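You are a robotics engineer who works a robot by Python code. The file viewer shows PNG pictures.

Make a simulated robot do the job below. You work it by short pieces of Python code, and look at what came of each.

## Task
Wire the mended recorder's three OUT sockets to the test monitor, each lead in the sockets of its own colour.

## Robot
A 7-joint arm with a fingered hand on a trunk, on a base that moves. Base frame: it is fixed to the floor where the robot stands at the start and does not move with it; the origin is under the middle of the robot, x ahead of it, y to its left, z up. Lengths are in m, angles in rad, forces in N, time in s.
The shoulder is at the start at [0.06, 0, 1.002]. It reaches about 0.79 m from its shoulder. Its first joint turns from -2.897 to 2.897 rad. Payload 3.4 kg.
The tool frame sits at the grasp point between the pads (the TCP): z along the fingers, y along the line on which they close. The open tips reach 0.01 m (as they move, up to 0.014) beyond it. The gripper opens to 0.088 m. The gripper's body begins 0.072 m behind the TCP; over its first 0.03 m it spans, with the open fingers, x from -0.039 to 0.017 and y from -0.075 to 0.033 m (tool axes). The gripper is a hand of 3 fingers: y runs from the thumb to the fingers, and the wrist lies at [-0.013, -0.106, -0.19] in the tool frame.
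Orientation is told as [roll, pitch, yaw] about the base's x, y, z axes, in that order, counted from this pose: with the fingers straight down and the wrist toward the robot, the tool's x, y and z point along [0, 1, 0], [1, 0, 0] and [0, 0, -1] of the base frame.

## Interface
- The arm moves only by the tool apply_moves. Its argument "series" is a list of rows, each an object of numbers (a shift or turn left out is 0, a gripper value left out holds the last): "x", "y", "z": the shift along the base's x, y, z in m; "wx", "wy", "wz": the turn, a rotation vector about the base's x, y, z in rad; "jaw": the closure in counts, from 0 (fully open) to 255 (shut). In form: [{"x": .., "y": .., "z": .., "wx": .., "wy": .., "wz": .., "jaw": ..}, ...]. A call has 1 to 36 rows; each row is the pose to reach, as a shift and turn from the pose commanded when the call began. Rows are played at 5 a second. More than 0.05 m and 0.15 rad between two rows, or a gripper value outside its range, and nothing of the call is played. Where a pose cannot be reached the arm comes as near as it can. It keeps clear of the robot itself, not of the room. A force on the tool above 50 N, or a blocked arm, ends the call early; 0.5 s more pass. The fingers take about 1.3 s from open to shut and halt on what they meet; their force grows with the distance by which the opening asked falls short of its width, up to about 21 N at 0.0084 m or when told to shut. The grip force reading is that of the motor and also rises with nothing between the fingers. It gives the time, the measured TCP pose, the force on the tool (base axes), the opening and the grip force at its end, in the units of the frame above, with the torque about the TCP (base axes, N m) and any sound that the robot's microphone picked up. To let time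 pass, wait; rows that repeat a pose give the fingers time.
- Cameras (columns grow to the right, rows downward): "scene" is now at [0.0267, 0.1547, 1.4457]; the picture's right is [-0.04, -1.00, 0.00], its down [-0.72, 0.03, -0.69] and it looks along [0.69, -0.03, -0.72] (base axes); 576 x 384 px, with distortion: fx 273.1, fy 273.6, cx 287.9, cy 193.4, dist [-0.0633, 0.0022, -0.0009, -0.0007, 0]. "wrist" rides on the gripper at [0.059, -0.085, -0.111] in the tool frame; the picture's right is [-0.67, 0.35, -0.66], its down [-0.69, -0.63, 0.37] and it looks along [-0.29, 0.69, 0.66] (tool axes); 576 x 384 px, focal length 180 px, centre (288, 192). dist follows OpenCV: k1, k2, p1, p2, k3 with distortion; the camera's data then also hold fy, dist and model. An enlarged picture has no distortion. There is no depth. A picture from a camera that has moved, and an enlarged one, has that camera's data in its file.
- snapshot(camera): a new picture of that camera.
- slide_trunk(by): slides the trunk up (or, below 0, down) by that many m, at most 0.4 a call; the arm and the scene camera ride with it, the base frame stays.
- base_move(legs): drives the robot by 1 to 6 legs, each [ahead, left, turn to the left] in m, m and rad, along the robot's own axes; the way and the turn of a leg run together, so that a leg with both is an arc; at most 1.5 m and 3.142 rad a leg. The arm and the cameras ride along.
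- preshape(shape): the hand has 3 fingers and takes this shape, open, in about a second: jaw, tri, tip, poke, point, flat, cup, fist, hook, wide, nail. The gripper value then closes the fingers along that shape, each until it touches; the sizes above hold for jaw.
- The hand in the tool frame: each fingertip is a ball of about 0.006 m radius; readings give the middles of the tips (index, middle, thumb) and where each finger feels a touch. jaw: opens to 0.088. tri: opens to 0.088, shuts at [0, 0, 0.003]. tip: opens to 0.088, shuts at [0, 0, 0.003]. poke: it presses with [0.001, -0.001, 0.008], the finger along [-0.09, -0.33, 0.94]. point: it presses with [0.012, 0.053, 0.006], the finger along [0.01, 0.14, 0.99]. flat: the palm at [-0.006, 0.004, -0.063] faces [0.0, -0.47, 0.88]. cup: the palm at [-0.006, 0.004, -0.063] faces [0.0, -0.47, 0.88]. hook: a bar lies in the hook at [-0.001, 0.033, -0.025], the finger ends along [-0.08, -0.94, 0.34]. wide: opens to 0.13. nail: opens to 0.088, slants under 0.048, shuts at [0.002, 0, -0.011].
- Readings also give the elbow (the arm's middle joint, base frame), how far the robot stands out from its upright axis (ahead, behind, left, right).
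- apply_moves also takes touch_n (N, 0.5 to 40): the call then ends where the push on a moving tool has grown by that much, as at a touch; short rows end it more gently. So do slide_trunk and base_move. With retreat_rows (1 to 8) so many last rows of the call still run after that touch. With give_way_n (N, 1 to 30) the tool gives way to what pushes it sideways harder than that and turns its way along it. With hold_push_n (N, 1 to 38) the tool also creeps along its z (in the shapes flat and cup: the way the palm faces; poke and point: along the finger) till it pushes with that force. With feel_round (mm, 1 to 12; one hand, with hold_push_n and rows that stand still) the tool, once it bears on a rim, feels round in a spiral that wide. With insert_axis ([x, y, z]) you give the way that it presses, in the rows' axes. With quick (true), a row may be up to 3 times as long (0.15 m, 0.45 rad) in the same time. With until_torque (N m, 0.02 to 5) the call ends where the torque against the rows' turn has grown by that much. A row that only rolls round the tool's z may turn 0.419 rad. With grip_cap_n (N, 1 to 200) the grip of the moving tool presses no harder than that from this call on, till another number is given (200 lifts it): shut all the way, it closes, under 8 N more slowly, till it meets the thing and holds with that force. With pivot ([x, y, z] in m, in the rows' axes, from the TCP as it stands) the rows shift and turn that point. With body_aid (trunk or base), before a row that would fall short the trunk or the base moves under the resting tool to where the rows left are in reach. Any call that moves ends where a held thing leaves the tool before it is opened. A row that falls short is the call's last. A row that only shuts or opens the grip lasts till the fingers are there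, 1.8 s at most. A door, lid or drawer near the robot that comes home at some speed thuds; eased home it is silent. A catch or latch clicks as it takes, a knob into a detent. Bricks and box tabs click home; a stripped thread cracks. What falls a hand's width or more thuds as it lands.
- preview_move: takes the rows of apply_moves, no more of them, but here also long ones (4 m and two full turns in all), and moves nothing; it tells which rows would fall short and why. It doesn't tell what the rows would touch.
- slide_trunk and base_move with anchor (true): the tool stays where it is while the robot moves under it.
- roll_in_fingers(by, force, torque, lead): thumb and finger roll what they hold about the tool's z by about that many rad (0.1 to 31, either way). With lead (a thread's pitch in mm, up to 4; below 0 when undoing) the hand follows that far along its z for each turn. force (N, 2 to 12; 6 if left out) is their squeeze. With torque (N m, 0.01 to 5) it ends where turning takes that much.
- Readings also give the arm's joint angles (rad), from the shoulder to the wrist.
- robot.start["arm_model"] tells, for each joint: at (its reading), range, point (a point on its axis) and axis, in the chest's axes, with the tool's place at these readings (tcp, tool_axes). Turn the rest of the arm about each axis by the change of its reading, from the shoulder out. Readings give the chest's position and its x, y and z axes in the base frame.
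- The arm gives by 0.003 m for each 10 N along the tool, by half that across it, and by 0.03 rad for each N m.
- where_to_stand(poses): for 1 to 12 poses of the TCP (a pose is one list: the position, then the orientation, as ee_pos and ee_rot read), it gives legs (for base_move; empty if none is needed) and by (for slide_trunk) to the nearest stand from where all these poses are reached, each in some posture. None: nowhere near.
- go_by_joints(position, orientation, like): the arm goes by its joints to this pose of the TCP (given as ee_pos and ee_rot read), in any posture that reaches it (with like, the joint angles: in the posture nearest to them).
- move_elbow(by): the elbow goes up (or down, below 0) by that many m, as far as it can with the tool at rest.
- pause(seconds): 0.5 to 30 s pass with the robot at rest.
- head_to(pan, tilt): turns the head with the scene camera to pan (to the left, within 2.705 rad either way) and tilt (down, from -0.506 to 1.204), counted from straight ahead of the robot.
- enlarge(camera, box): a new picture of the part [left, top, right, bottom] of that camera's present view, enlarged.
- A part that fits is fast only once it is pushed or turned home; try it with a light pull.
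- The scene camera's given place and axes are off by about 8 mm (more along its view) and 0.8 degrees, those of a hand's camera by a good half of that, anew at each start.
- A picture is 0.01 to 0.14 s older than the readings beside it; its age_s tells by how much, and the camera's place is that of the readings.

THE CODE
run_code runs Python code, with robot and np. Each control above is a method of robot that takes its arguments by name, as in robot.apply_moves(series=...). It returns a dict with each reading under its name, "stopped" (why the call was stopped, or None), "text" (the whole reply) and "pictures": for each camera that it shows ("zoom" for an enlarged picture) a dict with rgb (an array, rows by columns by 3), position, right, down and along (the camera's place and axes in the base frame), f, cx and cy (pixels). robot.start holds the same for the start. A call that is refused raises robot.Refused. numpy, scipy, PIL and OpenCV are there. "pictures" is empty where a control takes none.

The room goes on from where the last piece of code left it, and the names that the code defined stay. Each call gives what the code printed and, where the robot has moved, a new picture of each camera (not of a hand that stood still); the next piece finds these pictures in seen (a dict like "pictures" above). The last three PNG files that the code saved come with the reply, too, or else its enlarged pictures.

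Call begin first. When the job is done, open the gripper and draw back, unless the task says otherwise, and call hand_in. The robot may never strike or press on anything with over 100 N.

Request:
begin()

```text
The code runs in /workdir/runs/start0.
t: 0.0
ee_pos: [0.4028, -0.1334, 1.0817]
ee_rot: [-0.002, 0.0, 0.001]
force: [-0.3, -0.5, -0.2]
ft_torque: [0.0, 0.0, 0.01]
width: 0.0875
finger_force: 0.2
shape: jaw
fingertips: [[0.0048, 0.0488, 0.0025], [-0.0085, 0.05, 0.0029], [-0.0002, -0.0503, 0.0016]]
joint angles: [0.284, -0.265, -0.22, 1.911, 0.304, 0.935, -0.625]
elbow: [0.0213, 0.005, 1.2615]
trunk travel left (down, up): [-0.475, 0.115]
robot x, y, heading: [0.0014, -0.0001, -0.001]
stands out: [0.467, 0.245, 0.237, 0.237]
chest position: [-0.0018, -0.0001, 1.0034]
chest axes: [[1.0, 0.0, 0.0006], [0.0, 1.0, -0.0004], [-0.0006, 0.0004, 1.0]]
head pan, tilt: [-0.044, 0.805]
at 0 s; pictures: scene, wrist
```

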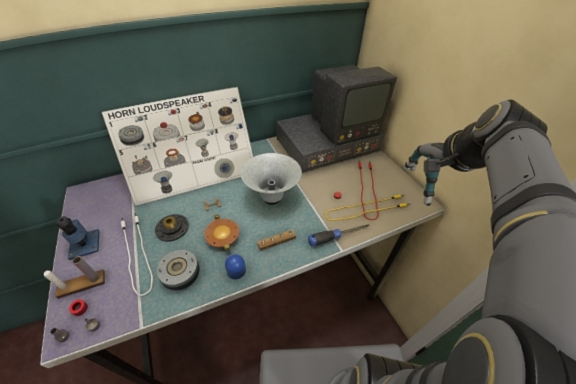

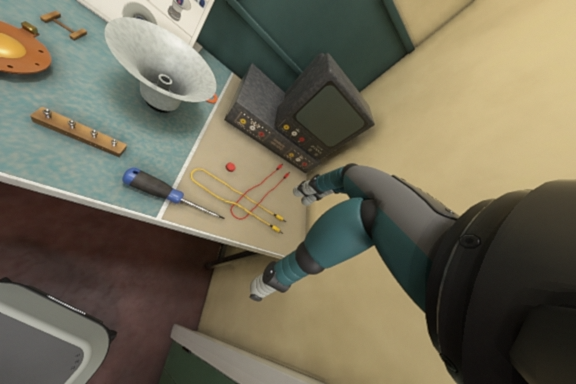

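```python
print(robot.start.keys())
for k,v in robot.start.items():
    if k not in('pictures','text'): print(k,v)
for c,p in robot.start['pictures'].items():
    print(c,{k:v for k,v in p.items() if k!='rgb'})
r=robot.enlarge(camera='scene',box=[270,55,450,235])
r=robot.enlarge(camera='scene',box=[300,115,396,179])
r=robot.enlarge(camera='scene',box=[40,190,220,310])
```

```text
dict_keys(['stopped', 'text', 't', 'ee_pos', 'ee_rot', 'force', 'ft_torque', 'width', 'finger_force', 'shape', 'fingertips', 'joint angles', 'elbow', 'trunk travel left (down, up)', 'robot x, y, heading', 'stands out', 'chest position', 'chest axes', 'head pan, tilt', 'pictures', 'arm_model'])
stopped None
t 0.0
ee_pos [0.4028, -0.1334, 1.0817]
ee_rot [-0.002, 0.0, 0.001]
force [-0.3, -0.5, -0.2]
ft_torque [0.0, 0.0, 0.01]
width 0.0875
finger_force 0.2
shape jaw
fingertips [[0.0048, 0.0488, 0.0025], [-0.0085, 0.05, 0.0029], [-0.0002, -0.0503, 0.0016]]
joint angles [0.284, -0.265, -0.22, 1.911, 0.304, 0.935, -0.625]
elbow [0.0213, 0.005, 1.2615]
trunk travel left (down, up) [-0.475, 0.115]
robot x, y, heading [0.0014, -0.0001, -0.001]
stands out [0.467, 0.245, 0.237, 0.237]
chest position [-0.0018, -0.0001, 1.0034]
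chest axes [[1.0, 0.0, 0.0006], [0.0, 1.0, -0.0004], [-0.0006, 0.0004, 1.0]]
head pan, tilt [-0.044, 0.805]
arm_model {'at': [0.28431, -0.26599, -0.22044, 1.91148, 0.30351, 0.93602, -0.62518], 'range': [[-2.86234, 2.86234], [-1.46608, 2.05949], [-2.56563, 2.56563], [0.03491, 2.56563], [-2.86234, 2.86234], [-2.00713, 2.00713], [-3.00197, 3.00197]], 'point': [[0.0605, -0.0003, -0.1532], [0.0606, -0.0004, 0.0003], [0.041, 0.0054, 0.0757], [0.024, 0.0025, 0.2603], [0.1128, -0.0474, 0.2863], [0.2983, -0.147, 0.2691], [0.3404, -0.147, 0.2132]], 'axis': [[-0.0006, 0.0004, -1.0], [0.2805, 0.9598, 0.0002], [-0.2517, 0.0734, 0.965], [0.4763, 0.8774, 0.0575], [0.8782, -0.4714, -0.0814], [0.4678, 0.8106, 0.3522], [0.6013, 0.0002, -0.799]], 'slides': [False, False, False, False, False, False, False], 'tcp': [0.4041, -0.1342, 0.0793], 'tool_axes': [[0.0002, 1.0, 0.0004], [1.0, -0.0002, -0.0006], [-0.0006, 0.0004, -1.0]]}
scene {'position': array([0.0267, 0.1547, 1.4457]), 'right': array([-4.290e-02, -9.991e-01,  3.000e-04]), 'down': array([-0.7194,  0.0307, -0.6939]), 'along': array([ 0.6932, -0.03  , -0.7201]), 'f': 273.1, 'cx': 287.9, 'cy': 193.4, 'fy': 273.6, 'dist': array([-0.0633,  0.0022, -0.0009, -0.0007,  0.    ]), 'model': 'radial', 'age_s': 0.034}
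wrist {'position': array([ 0.3173, -0.0753,  1.1917]), 'right': array([ 0.3477, -0.6705,  0.6554]), 'down': array([-0.6304, -0.6846, -0.3658]), 'along': array([ 0.694 , -0.286 , -0.6607]), 'f': 179.8, 'cx': 288.0, 'cy': 192.0, 'age_s': 0.043}
at 0 s; pictures: 002_zoom.png, 003_zoom.png, 004_zoom.png
```

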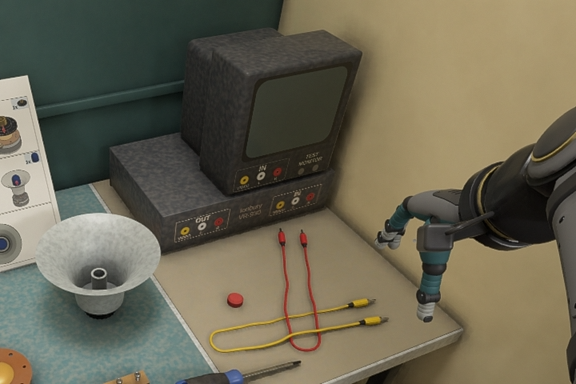

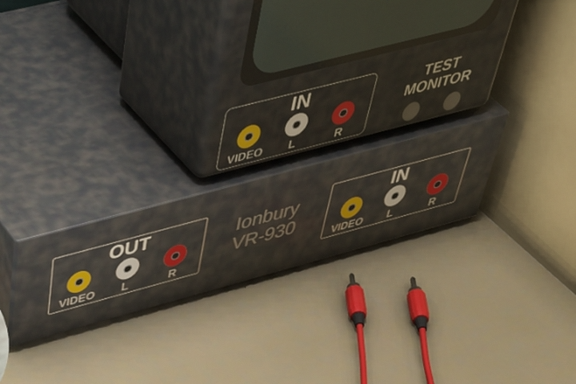

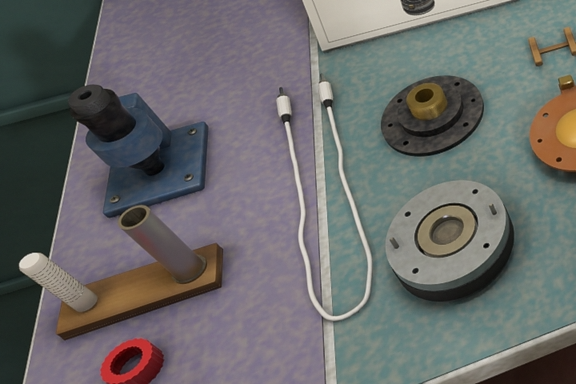

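```python
import cv2, json, pickle
from PIL import Image
from scipy.spatial.transform import Rotation as Rot
def ray(p,u,v):
    fy=p.get('fy',p['f'])
    if p.get('dist') is not None and np.any(np.array(p['dist'])!=0):
        K=np.array([[p['f'],0,p['cx']],[0,fy,p['cy']],[0,0,1.]])
        x,y=cv2.undistortPoints(np.array([[[u,v]]],float),K,np.array(p['dist'],float))[0,0]
    else:
        x,y=(u-p['cx'])/p['f'],(v-p['cy'])/fy
    d=np.array(p['along'])+x*np.array(p['right'])+y*np.array(p['down'])
    return np.array(p['position'],float),d/np.linalg.norm(d)
def proj(p,X):
    X=np.array(X,float)-p['position']
    x,y,z=X@p['right'],X@p['down'],X@p['along']
    x/=z;y/=z
    if p.get('dist') is not None:
        k1,k2,p1,p2,k3=p['dist'];r2=x*x+y*y
        s=1+k1*r2+k2*r2*r2+k3*r2**3
        x,y=x*s+2*p1*x*y+p2*(r2+2*x*x),y*s+p1*(r2+2*y*y)+2*p2*x*y
    return np.array([p['cx']+p['f']*x,p['cy']+p.get('fy',p['f'])*y])
def onz(p,u,v,z):
    o,d=ray(p,u,v);return o+d*(z-o[2])/d[2]
def tri(obs):
    A=np.zeros((3,3));b=np.zeros(3);rs=[ray(*o) for o in obs]
    for o,d in rs:
        M=np.eye(3)-np.outer(d,d);A+=M;b+=M@o
    X=np.linalg.solve(A,b)
    return X,[round(float(np.linalg.norm(np.cross(X-o,d))),4) for o,d in rs]
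np.set_printoptions(precision=4,suppress=True)
PIC={}
def zoom(name,cam,box):
    r=robot.enlarge(camera=cam,box=[float(b) for b in box]);PIC[name]=r['pictures']['zoom'];return PIC[name]
PIC['s0']=robot.start['pictures']['scene'];PIC['w0']=robot.start['pictures']['wrist']
zoom('a','scene',[320,150,440,230])
zoom('b','wrist',[170,150,314,246])
zoom('c','wrist',[220,95,340,175])
print({k:v for k,v in PIC['a'].items() if k!='rgb'})
```

```text
{'position': array([0.0267, 0.1547, 1.4457]), 'right': array([-0.0429, -0.9991,  0.0003]), 'down': array([-0.7194,  0.0307, -0.6939]), 'along': array([ 0.6932, -0.03  , -0.7201]), 'f': 1273.7, 'cx': -150.0, 'cy': 207.6, 'age_s': 0.034}
at 0 s; pictures: 005_zoom.png, 006_zoom.png, 007_zoom.png
```

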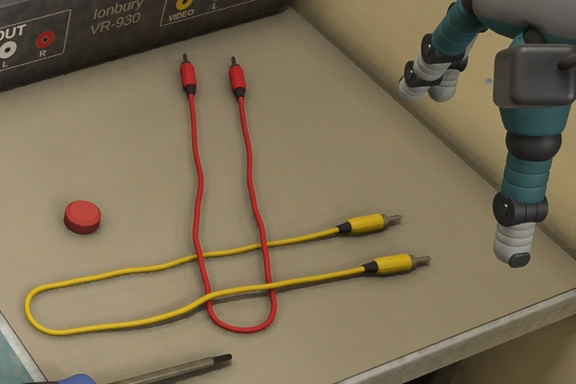

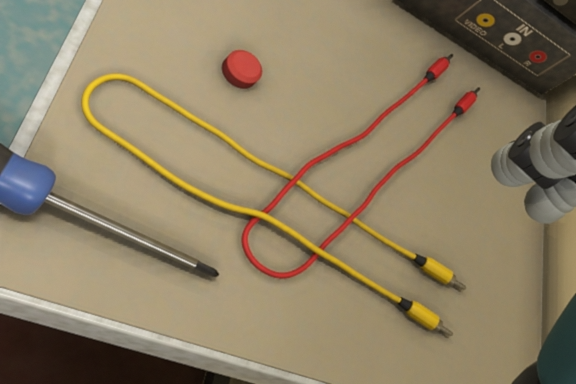

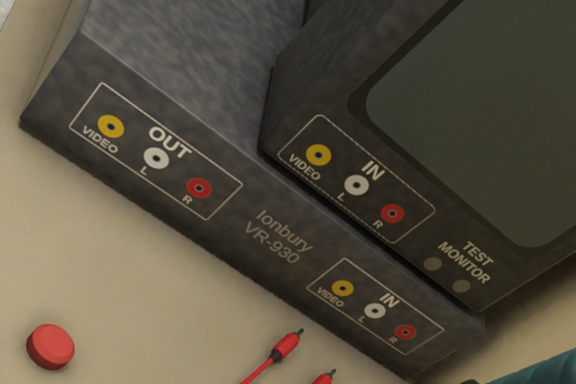

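```python
zoom('d','scene',[300,115,396,179])
d=PIC['d'];c=PIC['c'];a=PIC['a'];b=PIC['b']
S={}
for n,(p1,p2) in dict(oy=((78.5,282),(110.5,126)),ow=((128,269),(156,158)),orr=((175,256),(199,188)),my=((248.5,136.5),(318,155)),mw=((296,124.5),(356.5,184.5)),mr=((343,112.5),(392.5,213)),iy=((351,208),(343,288)),iw=((395,195.5),(375,311)),ir=((437,184.5),(405.5,332))).items():
    X,e=tri([(d,*p1),(c,*p2)]);S[n]=X;print(n,X,e)
for n,(p1,p2) in dict(r1tip=((185,54),(451,56)),r1b=((191,93),(428,79)),r2tip=((234,57),(478,89)),r2b=((240,96),(456,114)),y1tip=((401,218),(464,288)),y1b=((338,229),(416,259)),y2tip=((430,260),(451,334)),y2b=((364,268),(401,302)),cap=((82,213),(243,67)),sd=((231,357),(218,274))).items():
    X,e=tri([(a,*p1),(b,*p2)]);print(n,X,e)
```

```text
oy [0.8521 0.0196 0.764 ] [0.0016, 0.0016]
ow [ 0.8697 -0.0161  0.7603] [0.0021, 0.0021]
orr [ 0.8919 -0.0522  0.7533] [0.0028, 0.0028]
my [ 0.9069 -0.0947  0.842 ] [0.0053, 0.0053]
mw [ 0.9224 -0.1302  0.8408] [0.0063, 0.0063]
mr [ 0.9377 -0.1662  0.8395] [0.0071, 0.0071]
iy [ 0.9743 -0.1989  0.7315] [0.0062, 0.0062]
iw [ 0.9954 -0.2385  0.7263] [0.0067, 0.0067]
ir [ 1.0109 -0.276   0.725 ] [0.008, 0.008]
r1tip [ 0.9686 -0.2083  0.6695] [0.0028, 0.0028]
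r1b [ 0.9209 -0.2044  0.6613] [0.0025, 0.0025]
r2tip [ 0.9829 -0.2633  0.653 ] [0.0034, 0.0034]
r2b [ 0.9488 -0.2648  0.6309] [0.0024, 0.0024]
y1tip [ 0.784  -0.3786  0.6174] [0.0085, 0.0085]
y1b [ 0.7553 -0.306   0.6355] [0.008, 0.008]
y2tip [ 0.6836 -0.3513  0.6776] [0.0103, 0.0103]
y2b [ 0.6769 -0.2943  0.675 ] [0.0097, 0.0097]
cap [ 0.7147 -0.0605  0.7124] [0.0031, 0.0031]
sd [ 0.5649 -0.1466  0.7135] [0.0072, 0.0072]
at 0 s; pictures: 008_zoom.png
```

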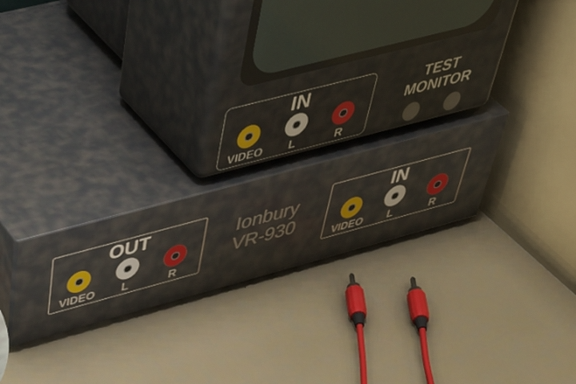

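```python
ims=[]
for pan,tilt in [(-0.9,0.9),(-1.9,0.9),(0.9,0.9),(0,1.2)]:
    r=robot.head_to(pan=pan,tilt=tilt)
    p=r['pictures'].get('scene') or robot.snapshot(camera='scene')['pictures']['scene']
    PIC[f'look{pan}']=p;ims.append(p['rgb']);print(p['position'])
Image.fromarray(np.vstack([np.hstack(ims[:2]),np.hstack(ims[2:])])).save('look.png')
r=robot.head_to(pan=-0.044,tilt=0.805)
```

```text
[-0.01    0.0943  1.4375]
[-0.0874  0.0809  1.4374]
[-0.01    0.2227  1.4375]
[-0.0013  0.1585  1.4161]
at 9 s; pictures: scene, wrist, look.png
```

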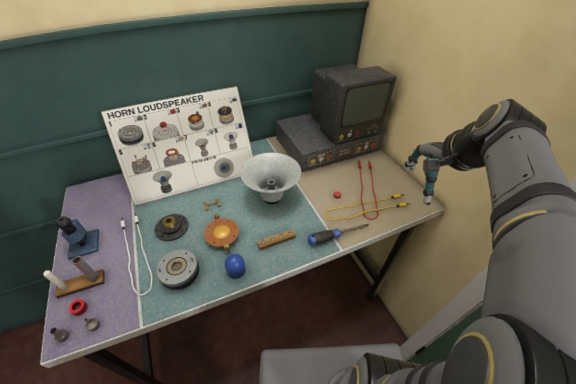

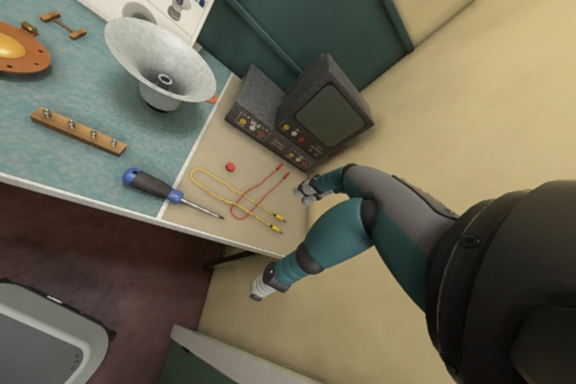

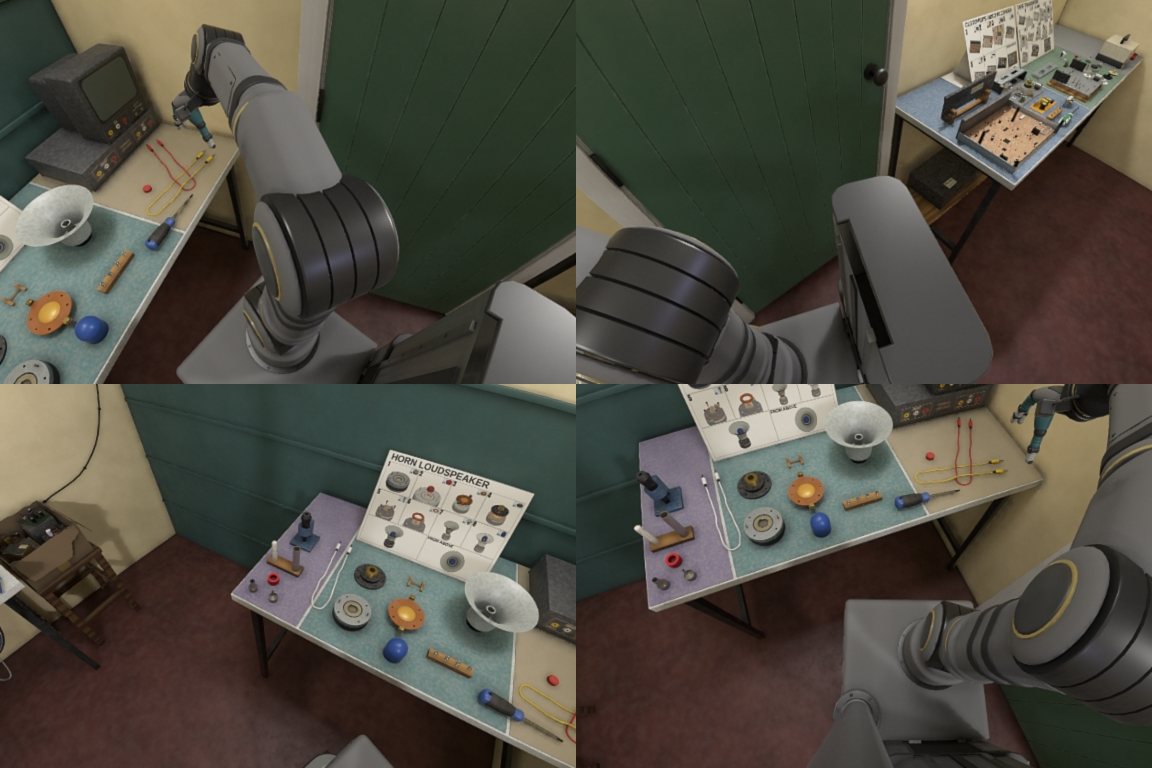

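```python
s0=PIC['s0'];w0=PIC['w0']
for z in(0.70,0.75):
    print(z,[ (n,onz(s0,*p,z)[:2].round(3).tolist()) for n,p in dict(fr=(445,210),fl=(41,362),bl=(67,186),horn=(271,200),wplug1=(123,224),wplug2=(136,219),wloop=(143,295)).items()])
print('floor', onz(PIC['look0'],990-576,672-384,0), onz(PIC['look0'],1010-576,730-384,0), onz(s0,375,297,0), onz(s0,408,335,0))
def state(r):
    return {k:r[k] for k in('ee_pos','ee_rot','force','ft_torque','width','finger_force','stopped','joint angles','elbow') if k in r}
r=robot.apply_moves(series=[dict(y=0.04*i,z=0.0) for i in range(1,6)])
print(r['text'])
PIC['w1']=r['pictures']['wrist']
```

```text
0.7 [('fr', [0.635, -0.448]), ('fl', [0.183, 0.768]), ('bl', [0.824, 1.019]), ('horn', [0.713, 0.188]), ('wplug1', [0.62, 0.706]), ('wplug2', [0.641, 0.666]), ('wloop', [0.361, 0.553])]
0.75 [('fr', [0.595, -0.407]), ('fl', [0.173, 0.727]), ('bl', [0.77, 0.961]), ('horn', [0.667, 0.185]), ('wplug1', [0.581, 0.669]), ('wplug2', [0.6, 0.632]), ('wloop', [0.338, 0.526])]
floor [ 0.0407 -0.4737  0.    ] [-0.2264 -0.5347  0.    ] [ 0.6152 -0.3468  0.    ] [ 0.409  -0.4652  0.    ]
t: 11.2
ee_pos: [0.4037, 0.0636, 1.0799]
ee_rot: [-0.002, -0.002, 0.001]
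force: [0.7, -0.5, -0.2]
ft_torque: [0.04, 0.0, 0.0]
width: 0.0875
finger_force: 0.1
shape: jaw
fingertips: [[0.0048, 0.0488, 0.0025], [-0.0085, 0.05, 0.0029], [-0.0002, -0.0503, 0.0016]]
joint angles: [0.239, -0.424, 0.332, 2.026, 0.089, 0.874, 0.077]
elbow: [-0.0104, 0.0279, 1.2547]
joints allow a turn about the tool's z of: [2.094, -2.269]
trunk travel left (down, up): [-0.475, 0.115]
robot x, y, heading: [0.0014, -0.0001, -0.001]
stands out: [0.467, 0.245, 0.237, 0.237]
chest position: [-0.0019, 0.0001, 1.0034]
chest axes: [[1.0, 0.0, 0.0007], [0.0, 1.0, -0.0006], [-0.0007, 0.0006, 1.0]]
head pan, tilt: [-0.044, 0.806]
Traceback (most recent call last):
  File "code5", line 10, in <module>
    PIC['w1']=r['pictures']['wrist']
              ~~~~~~~~~~~~~^^^^^^^^^
KeyError: 'wrist'
at 11 s; pictures: scene, wrist
```

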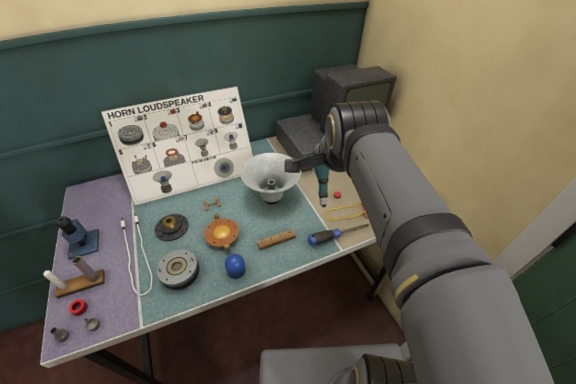

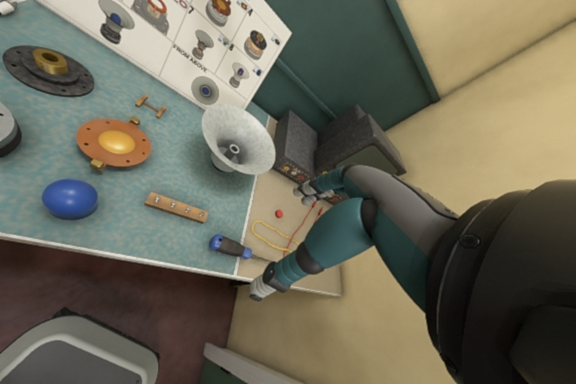

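```python
PIC['w1']=seen['wrist']
zoom('w1a','wrist',[220,200,364,310])
zoom('w1b','wrist',[240,130,336,210])
print(tri([(s0,445,210),(w0,307,259),(PIC['w1'],341,295)]))
print(tri([(s0,337.5,194.5),(w0,230.5,167),(PIC['w1'],279,213.5)]))
print(tri([(s0,271.5,182),(w0,167,78),(PIC['w1'],235,148)]))
print(tri([(s0,223,232),(PIC['w1'],114,141)]))
print(tri([(s0,235,265),(PIC['w1'],70,199)]))
print(PIC['w1a']['rgb'].shape)
```

```text
(array([ 0.5804, -0.3978,  0.786 ]), [0.0165, 0.0156, 0.0012])
(array([ 0.6658, -0.0579,  0.767 ]), [0.0137, 0.0052, 0.0087])
(array([0.6731, 0.1723, 0.8298]), [0.008, 0.0016, 0.009])
(array([0.5046, 0.3205, 0.7872]), [0.0066, 0.0066])
(array([0.388 , 0.2689, 0.7988]), [0.0103, 0.0103])
(384, 576, 3)
at 11 s; pictures: 021_zoom.png, 022_zoom.png
```

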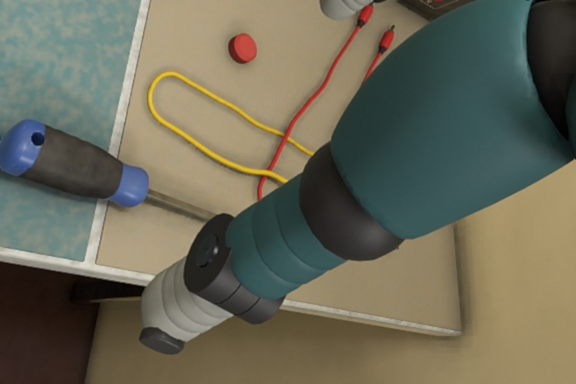

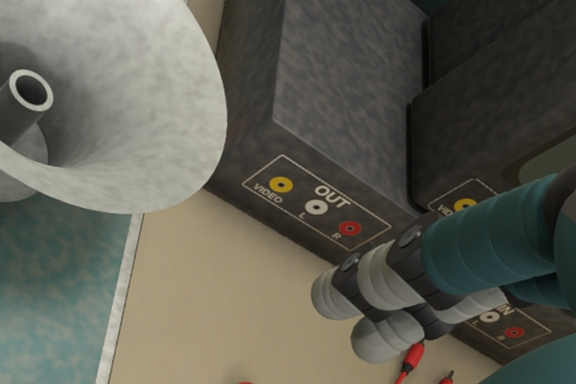

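```python
import time
def mosaic(cam,n=3):
    W,H=576,384
    tiles=[]
    for j in range(n):
        for i in range(n):
            r=robot.enlarge(camera=cam,box=[i*W/n,j*H/n,(i+1)*W/n,(j+1)*H/n])
            tiles.append(r['pictures']['zoom'])
    return tiles
t0=time.time()
T=mosaic('wrist',2);print(time.time()-t0)
for t in T: print(t['f'],t['cx'],t['cy'],t['position'])
T2=mosaic('scene',2);print(time.time()-t0)
for t in T2: print(t['f'],t['cx'],t['cy'],t['position'])
r=robot.snapshot(camera='wrist');print(r.keys());print(r['text'])
```

```text
1.4907941818237305
359.5 576.0 384.0 [0.3177 0.1254 1.1912]
359.5 0.0 384.0 [0.3177 0.1254 1.1912]
359.5 576.0 0.0 [0.3177 0.1254 1.1912]
359.5 0.0 0.0 [0.3177 0.1254 1.1912]
3.1151700019836426
482.2 575.6 385.7 [0.0265 0.155  1.4456]
478.2 -0.3 385.3 [0.0265 0.155  1.4456]
480.1 575.3 2.3 [0.0265 0.155  1.4456]
476.4 -0.3 2.6 [0.0265 0.155  1.4456]
dict_keys(['stopped', 'text', 'taken', 'pictures'])
taken
at 11 s; pictures: 028_zoom.png, 029_zoom.png, 030_zoom.png
```

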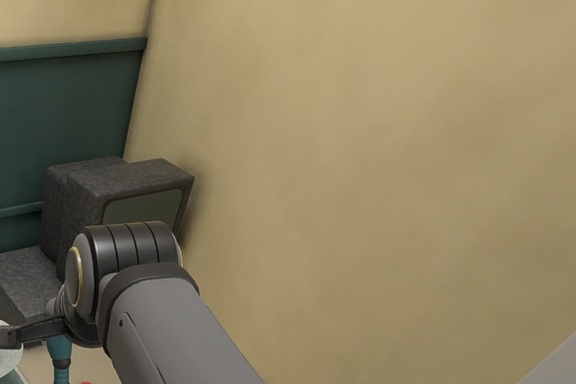

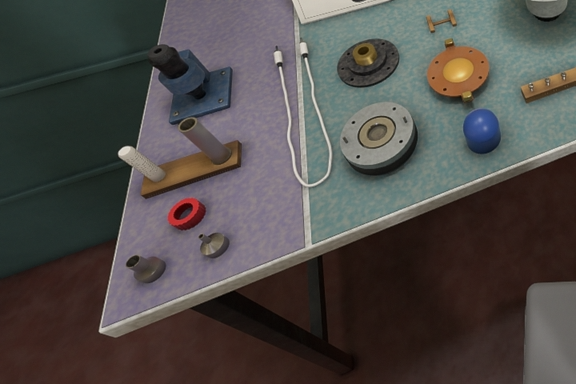

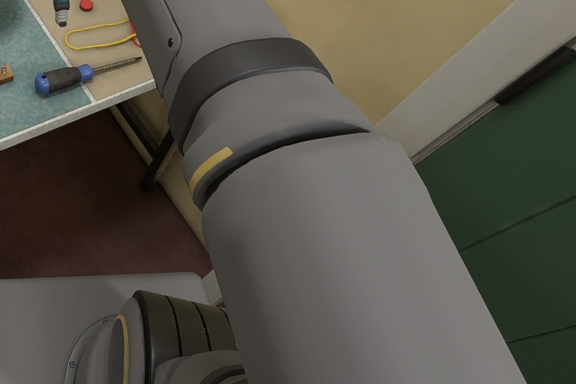

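```python
R0=np.array([[0,1,0],[1,0,0],[0,0,-1.]]).T
def Rof(rpy): return Rot.from_euler('xyz',rpy).as_matrix()@R0
def rpyof(R): return Rot.from_matrix(R@R0.T).as_euler('xyz')
LAST={}
def upd(r):
    global LAST
    if 'ee_pos' in r: LAST=r
    return r
def pose(): return np.array(LAST['ee_pos'],float),Rof(LAST['ee_rot'])
def show(r=None):
    r=r or LAST
    print({k:r[k] for k in('t','ee_pos','ee_rot','force','ft_torque','width','finger_force','stopped','joint angles','elbow') if k in r})
r=upd(robot.base_move(legs=[[0,0,0.356],[0.12,-0.19,0]]))
print(r['text'])
r=upd(robot.head_to(pan=-0.35,tilt=0.85))
```

```text
t: 14.2
ee_pos: [0.5372, 0.0665, 1.0812]
ee_rot: [-0.002, -0.002, 0.358]
force: [0.0, -0.8, 1.1]
ft_torque: [0.0, 0.01, 0.02]
width: 0.0875
finger_force: 0.1
shape: jaw
fingertips: [[0.0048, 0.0488, 0.0025], [-0.0085, 0.05, 0.0029], [-0.0002, -0.0503, 0.0016]]
joint angles: [0.239, -0.421, 0.333, 2.021, 0.087, 0.876, 0.077]
elbow: [0.1579, -0.111, 1.2534]
trunk travel left (down, up): [-0.475, 0.115]
robot x, y, heading: [0.1773, -0.1376, 0.355]
stands out: [0.468, 0.279, 0.271, 0.279]
chest position: [0.1805, -0.1355, 1.0012]
chest axes: [[0.9367, 0.3501, 0.0006], [-0.3501, 0.9367, -0.0006], [-0.0008, 0.0003, 1.0]]
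head pan, tilt: [-0.044, 0.806]
at 15 s; pictures: scene, wrist
```

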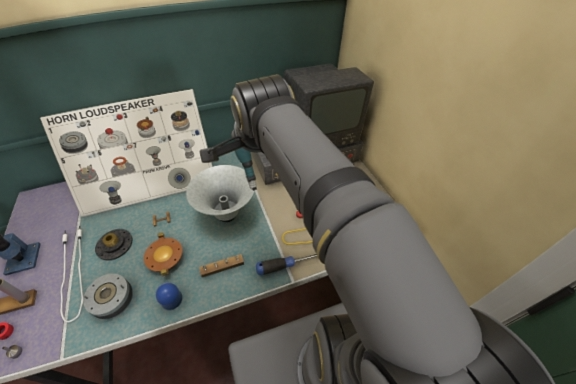

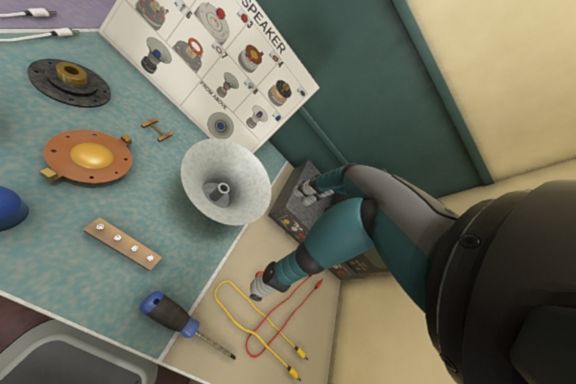

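```python
A=0.356
def Rz(a): return Rot.from_rotvec([0,0,a]).as_matrix()
def Rv(v): return Rot.from_rotvec(v).as_matrix()
def W(u,v,z): return Rz(A)@np.array([u,v,z],float)
def Tt(X): return Rz(-A)@np.array(X,float)
def rows_to(p,R,step=0.04,astep=0.12,jaw=None,p0=None,R0_=None,minrows=1):
    pc,Rc=pose()
    dp=np.array(p,float)-pc;dw=Rot.from_matrix(R@Rc.T).as_rotvec()
    n=int(max(minrows,np.ceil(np.linalg.norm(dp)/step),np.ceil(np.linalg.norm(dw)/astep)))
    rows=[]
    for i in range(1,n+1):
        s=i/n
        row=dict(x=dp[0]*s,y=dp[1]*s,z=dp[2]*s,wx=dw[0]*s,wy=dw[1]*s,wz=dw[2]*s)
        row={k:float(v) for k,v in row.items()}
        if jaw is not None: row['jaw']=jaw
        rows.append(row)
    return rows
def goto(p,R=None,step=0.03,astep=0.1,jaw=None,hold=0,quiet=True,**kw):
    if R is None: R=pose()[1]
    for it in range(6):
        rows=rows_to(p,R,step,astep,jaw)
        last=len(rows)+hold<=36
        if last: rows+= [rows[-1]]*hold
        r=upd(robot.apply_moves(series=rows[:36],**kw))
        if r['stopped'] or last: break
    pc,Rc=pose()
    e=np.linalg.norm(pc-p);ea=np.linalg.norm(Rot.from_matrix(R@Rc.T).as_rotvec())
    if r['stopped'] or e>0.005 or ea>0.03 or not quiet: print('goto: stopped',r['stopped'],'err',round(e,4),round(ea,3),'force',r['force'])
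    return r
def prev(p,R):
    return robot.preview_move(series=rows_to(p,R,0.2,0.6))['text']
VIEWS=[]
def calview(cam='wrist',n=2):
    T=mosaic(cam,n);VIEWS.append(dict(cam=cam,tiles=T,pose=pose()));return T
calview()
for (u,v,z,rpy) in [(0.45,-0.30,1.05,(0,0,0.356)),(0.45,-0.30,1.0,(0,0,-0.3)),(0.5,-0.2,1.0,(0,0.0,-0.8)),(0.42,-0.1,1.05,(0,-0.4,0.0)),(0.42,-0.25,1.05,(0.3,-0.2,0.9))]:
    p=W(u,v,z);R=Rof(rpy)
    print(prev(p,R))
```

```text
every row is in reach
fingertips at the last pose, as now bent (base frame): [[0.57, -0.102, 1.048], [0.576, -0.115, 1.047], [0.479, -0.141, 1.049]]
every row is in reach
fingertips at the last pose, as now bent (base frame): [[0.574, -0.133, 0.998], [0.571, -0.147, 0.997], [0.478, -0.109, 0.999]]
every row is in reach
fingertips at the last pose, as now bent (base frame): [[0.576, -0.044, 0.998], [0.567, -0.055, 0.997], [0.503, 0.024, 0.999]]
every row is in reach
fingertips at the last pose, as now bent (base frame): [[0.474, 0.059, 1.067], [0.476, 0.045, 1.067], [0.383, 0.054, 1.03]]
every row is in reach
fingertips at the last pose, as now bent (base frame): [[0.506, -0.046, 1.059], [0.518, -0.053, 1.055], [0.45, -0.125, 1.039]]
at 15 s; pictures: scene, wrist, 036_zoom.png, 037_zoom.png, 038_zoom.png
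```

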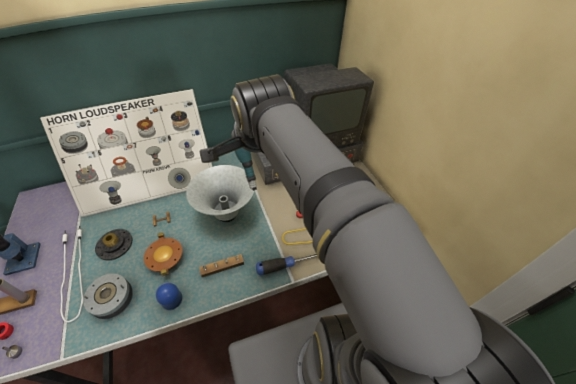

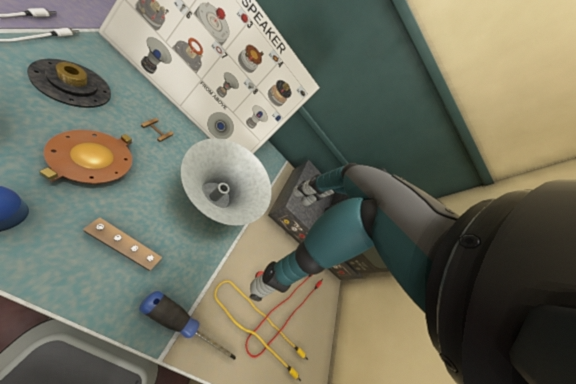

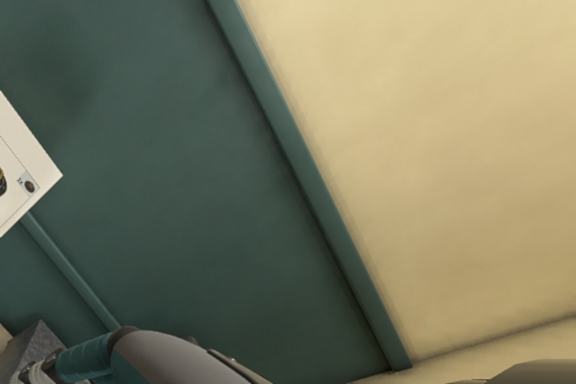

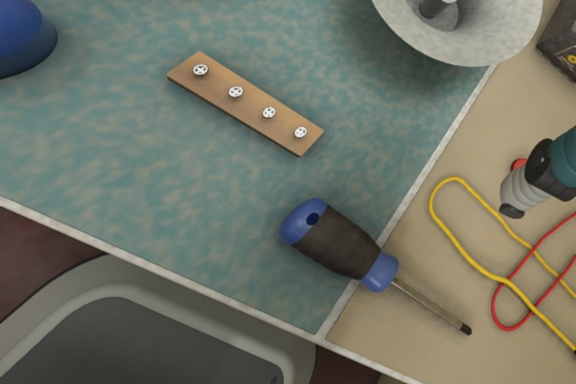

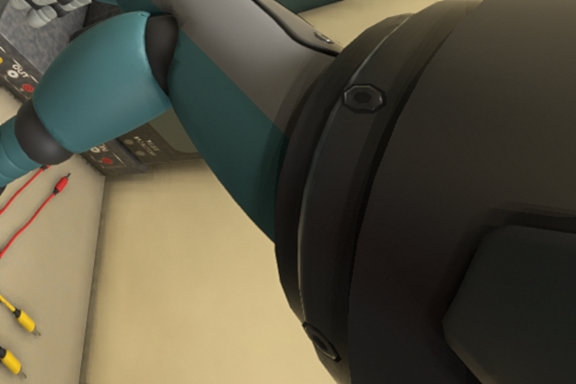

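```python
def snap(cam='wrist'): return robot.snapshot(camera=cam)['pictures'][cam]
def sheet(ims,name,cols=2,scale=1.0):
    ims=[i['rgb'] if isinstance(i,dict) else i for i in ims]
    h=max(i.shape[0] for i in ims);w=max(i.shape[1] for i in ims)
    rows=int(np.ceil(len(ims)/cols));out=np.zeros((rows*h,cols*w,3),np.uint8)
    for k,i in enumerate(ims): out[(k//cols)*h:(k//cols)*h+i.shape[0],(k%cols)*w:(k%cols)*w+i.shape[1]]=i
    if scale!=1: out=cv2.resize(out,None,fx=scale,fy=scale,interpolation=cv2.INTER_AREA)
    Image.fromarray(out).save(name)
ims=[]
for (u,v,z,rpy) in [(0.45,-0.30,1.05,(0,0,0.356)),(0.45,-0.30,1.0,(0,0,-0.3)),(0.5,-0.2,1.02,(0,0.0,-0.8)),(0.42,-0.1,1.05,(0,-0.4,0.0)),(0.42,-0.25,1.05,(0.3,-0.2,0.9)),(0.48,-0.05,1.05,(-0.3,0.1,0.3))]:
    goto(W(u,v,z),Rof(rpy),hold=2);show()
    calview();ims.append(snap())
sheet(ims,'s.png',2)
```

```text
{'t': 17.4, 'ee_pos': [0.5251, -0.1244, 1.0508], 'ee_rot': [0.0, -0.002, 0.358], 'force': [0.7, 0.8, 0.5], 'ft_torque': [0.02, -0.03, -0.01], 'width': 0.0875, 'finger_force': 0.0, 'stopped': None, 'joint angles': [0.276, -0.586, -0.251, 2.243, 0.216, 0.913, -0.613], 'elbow': [0.1239, -0.132, 1.2361]}
goto: stopped stopped in row 7: the arm was blocked (arm near the robot's body); the commanded pose is now the measured one err 0.0147 0.188 force [0.1, 0.3, -0.4]
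{'t': 19.2, 'ee_pos': [0.5271, -0.1253, 1.0147], 'ee_rot': [0.002, 0.001, -0.112], 'force': [0.1, 0.3, -0.4], 'ft_torque': [-0.03, 0.03, 0.03], 'width': 0.0875, 'finger_force': 0.1, 'stopped': "stopped in row 7: the arm was blocked (arm near the robot's body); the commanded pose is now the measured one", 'joint angles': [0.539, -0.635, 0.082, 2.403, 0.066, 0.728, -0.023], 'elbow': [0.1115, -0.0886, 1.2319]}
goto: stopped None err 0.0881 0.547 force [-0.3, 0.7, -0.4]
{'t': 20.4, 'ee_pos': [0.5279, -0.1006, 1.0154], 'ee_rot': [0.004, 0.0, -0.253], 'force': [-0.3, 0.7, -0.4], 'ft_torque': [-0.01, 0.02, -0.01], 'width': 0.0875, 'finger_force': 0.1, 'stopped': None, 'joint angles': [0.553, -0.637, 0.236, 2.386, -0.051, 0.756, 0.321], 'elbow': [0.1135, -0.0818, 1.23]}
goto: stopped None err 0.1763 0.452 force [1.3, 0.1, -0.1]
{'t': 20.9, 'ee_pos': [0.5231, -0.0928, 1.0186], 'ee_rot': [0.006, -0.019, -0.246], 'force': [1.3, 0.1, -0.1], 'ft_torque': [-0.03, -0.02, -0.03], 'width': 0.0875, 'finger_force': 0.1, 'stopped': None, 'joint angles': [0.499, -0.674, 0.225, 2.409, -0.08, 0.759, 0.37], 'elbow': [0.1027, -0.0898, 1.2278]}
goto: stopped None err 0.053 1.222 force [-0.4, 0.3, 0.0]
{'t': 21.2, 'ee_pos': [0.5232, -0.0928, 1.0186], 'ee_rot': [0.006, -0.019, -0.246], 'force': [-0.4, 0.3, 0.0], 'ft_torque': [0.02, 0.0, 0.0], 'width': 0.0875, 'finger_force': 0.1, 'stopped': None, 'joint angles': [0.499, -0.674, 0.225, 2.409, -0.079, 0.759, 0.37], 'elbow': [0.1027, -0.0898, 1.2278]}
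goto: stopped None err 0.2211 0.633 force [-0.8, 0.6, -0.2]
{'t': 21.7, 'ee_pos': [0.523, -0.0911, 1.0179], 'ee_rot': [-0.002, -0.023, -0.236], 'force': [-0.8, 0.6, -0.2], 'ft_torque': [-0.01, -0.01, -0.01], 'width': 0.0875, 'finger_force': 0.1, 'stopped': None, 'joint angles': [0.497, -0.674, 0.234, 2.409, -0.084, 0.759, 0.372], 'elbow': [0.1027, -0.0898, 1.2278]}
at 22 s; pictures: scene, wrist, s.png
```

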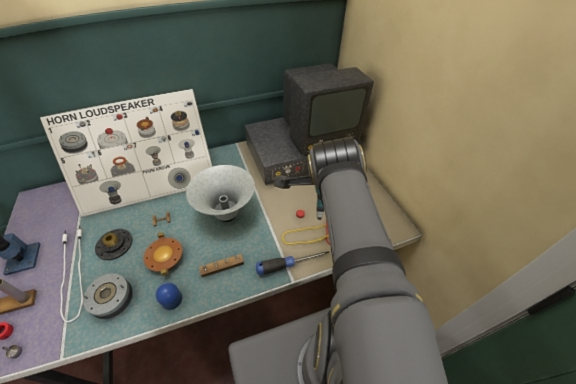

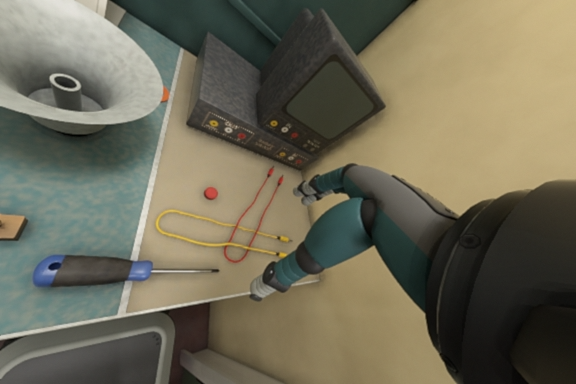

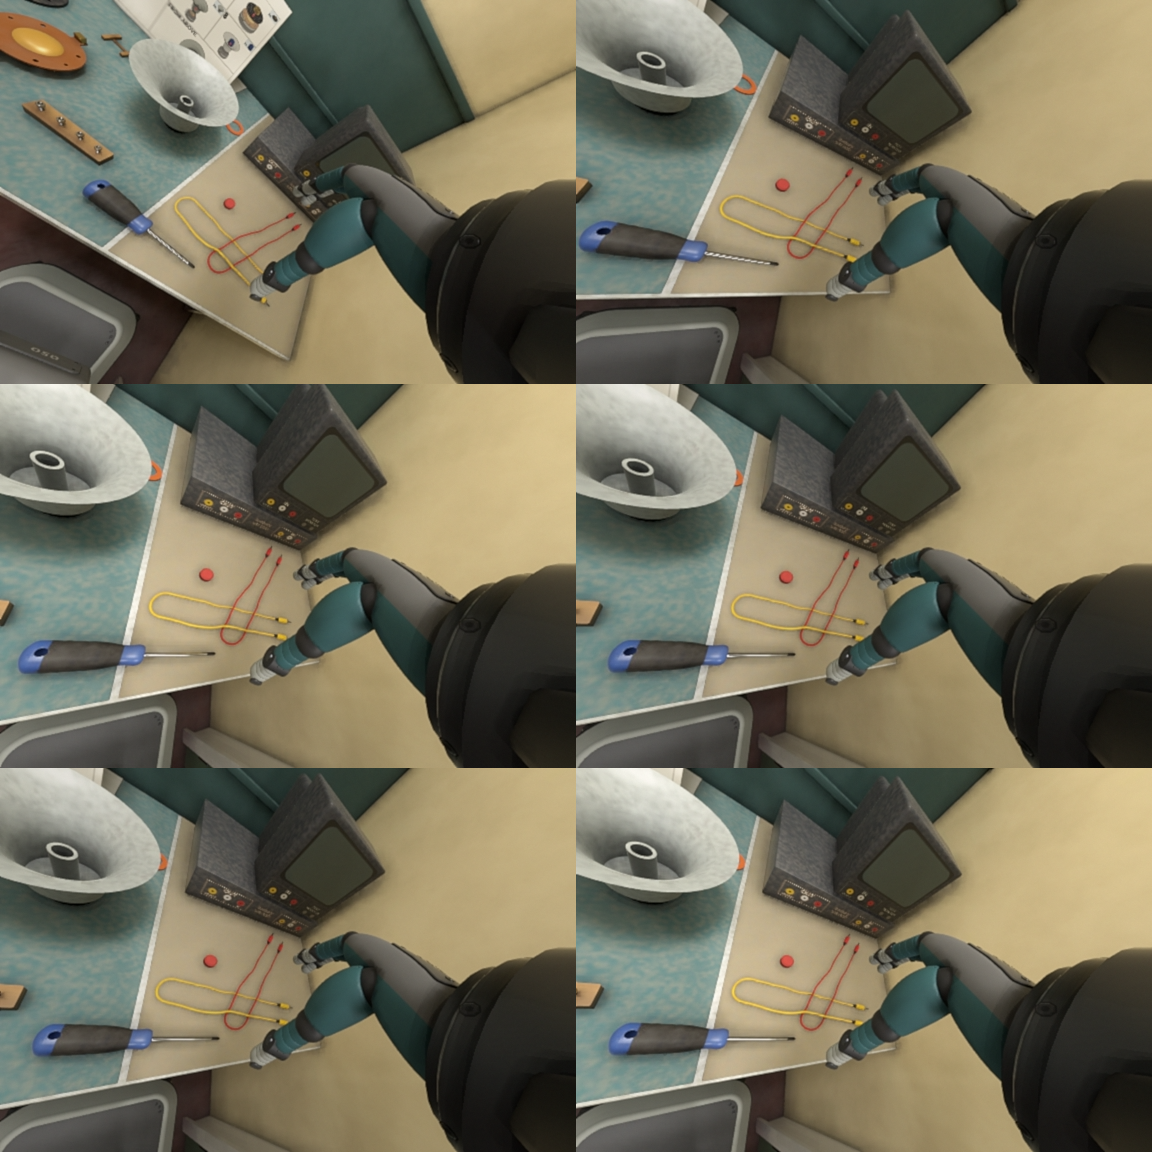

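```python
print(LAST['text'])
class Short(Exception): pass
def go(p,R=None,tol=0.006,**kw):
    if R is None: R=pose()[1]
    r=goto(p,R,**kw)
    pc,Rc=pose()
    e=np.linalg.norm(pc-p);ea=np.linalg.norm(Rot.from_matrix(R@Rc.T).as_rotvec())
    if r['stopped'] or e>tol or ea>0.04:
        print(r['text']);raise Short()
    return r
go(W(0.55,-0.28,1.02),Rof((0,0,-0.24)),hold=2);show()
```

```text
t: 21.7
ee_pos: [0.523, -0.0911, 1.0179]
ee_rot: [-0.002, -0.023, -0.236]
force: [-0.8, 0.6, -0.2]
ft_torque: [-0.01, -0.01, -0.01]
width: 0.0875
finger_force: 0.1
shape: jaw
fingertips: [[0.0048, 0.0488, 0.0025], [-0.0085, 0.05, 0.0029], [-0.0002, -0.0503, 0.0016]]
joint angles: [0.497, -0.674, 0.234, 2.409, -0.084, 0.759, 0.372]
elbow: [0.1027, -0.0898, 1.2278]
out of reach, approached as far as the arm can: row 1 (row 1: the arm would meet the robot's body; short by 0.025 m and 0.07 rad)
joints allow a turn about the tool's z of: [0.0, 0.0]
trunk travel left (down, up): [-0.475, 0.115]
robot x, y, heading: [0.1772, -0.1375, 0.355]
stands out: [0.39, 0.279, 0.272, 0.279]
chest position: [0.1801, -0.1354, 1.0009]
chest axes: [[0.9367, 0.35, 0.0008], [-0.35, 0.9367, -0.0007], [-0.001, 0.0003, 1.0]]
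head pan, tilt: [-0.349, 0.848]
stops so far: 1
{'t': 23.5, 'ee_pos': [0.6139, -0.0702, 1.0184], 'ee_rot': [0.0, 0.001, -0.239], 'force': [-0.6, 0.2, 0.6], 'ft_torque': [0.02, 0.01, -0.05], 'width': 0.0875, 'finger_force': 0.0, 'stopped': None, 'joint angles': [0.6, -0.272, 0.386, 2.1, -0.208, 0.703, 0.517], 'elbow': [0.205, -0.0944, 1.2604]}
at 24 s; pictures: scene, wrist
```

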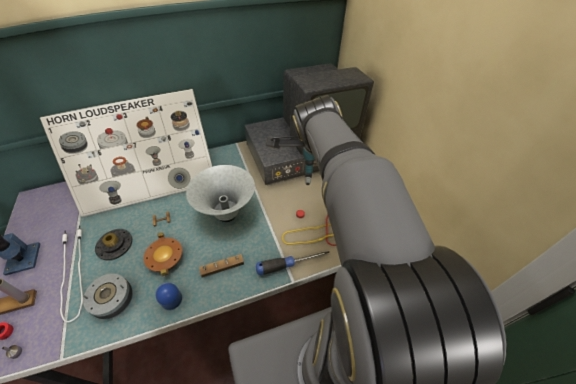

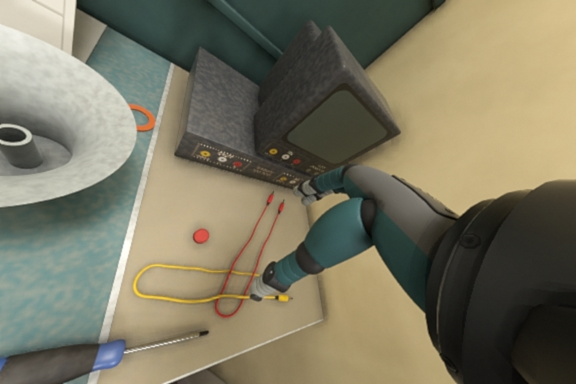

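```python
VIEWS=VIEWS[:4]
calview();ims=[]
for (u,v,z,rpy) in [(0.56,-0.36,0.98,(0,0,0.0)),(0.55,-0.33,1.0,(0,0.25,0.8)),(0.55,-0.2,1.06,(0.3,-0.2,0.9)),(0.56,-0.1,1.08,(0,-0.35,0.1)),(0.55,-0.12,1.05,(-0.3,0.1,0.3)),(0.55,-0.2,1.05,(0,0.1,-0.7))]:
    p=W(u,v,z);R=Rof(rpy)
    t=prev(p,R)
    if 'every row' not in t: print(t);continue
    go(p,R,hold=2);show()
    calview();ims.append(snap())
sheet(ims,'s.png',2)
```

```text
{'t': 24.9, 'ee_pos': [0.6515, -0.1414, 0.979], 'ee_rot': [0.001, 0.003, -0.01], 'force': [0.2, 0.3, 0.3], 'ft_torque': [0.01, 0.03, 0.01], 'width': 0.0875, 'finger_force': 0.1, 'stopped': None, 'joint angles': [0.538, -0.077, 0.052, 2.063, 0.152, 0.522, -0.223], 'elbow': [0.2527, -0.1136, 1.2636]}
{'t': 27.1, 'ee_pos': [0.6305, -0.1169, 1.0], 'ee_rot': [0.005, 0.251, 0.809], 'force': [-0.2, -0.6, 0.1], 'ft_torque': [-0.03, -0.03, -0.04], 'width': 0.0875, 'finger_force': 0.0, 'stopped': None, 'joint angles': [0.504, 0.096, 0.003, 1.735, 0.36, 1.105, -1.08], 'elbow': [0.2954, -0.12, 1.2546]}
{'t': 28.9, 'ee_pos': [0.5852, 0.0032, 1.0607], 'ee_rot': [0.302, -0.202, 0.898], 'force': [-0.8, -0.7, 0.2], 'ft_torque': [0.02, 0.03, 0.02], 'width': 0.0875, 'finger_force': 0.1, 'stopped': None, 'joint angles': [0.48, -0.099, 0.014, 1.943, 0.941, 1.206, -1.248], 'elbow': [0.2458, -0.117, 1.2642]}
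{'t': 32.7, 'ee_pos': [0.5564, 0.1014, 1.0811], 'ee_rot': [0.001, -0.353, 0.096], 'force': [0.5, -0.3, 0.3], 'ft_torque': [-0.02, -0.04, 0.0], 'width': 0.0875, 'finger_force': 0.0, 'stopped': None, 'joint angles': [0.49, -0.574, 0.731, 2.173, -0.234, 0.545, 0.742], 'elbow': [0.1195, -0.0784, 1.2335]}
{'t': 34.7, 'ee_pos': [0.5589, 0.0811, 1.049], 'ee_rot': [-0.3, 0.103, 0.301], 'force': [0.7, 0.3, -0.5], 'ft_torque': [0.0, 0.02, -0.01], 'width': 0.0875, 'finger_force': 0.0, 'stopped': None, 'joint angles': [0.456, -0.195, 0.75, 1.88, -0.346, 0.991, 0.387], 'elbow': [0.2169, -0.0899, 1.2625]}
{'t': 37.7, 'ee_pos': [0.5868, 0.0041, 1.0485], 'ee_rot': [0.0, 0.097, -0.7], 'force': [-1.1, -0.6, 0.0], 'ft_torque': [0.0, 0.01, 0.02], 'width': 0.0875, 'finger_force': 0.0, 'stopped': None, 'joint angles': [0.656, -0.141, 0.764, 1.831, -0.429, 1.22, 1.281], 'elbow': [0.2329, -0.0887, 1.2643]}
at 38 s; pictures: scene, wrist, s.png
```

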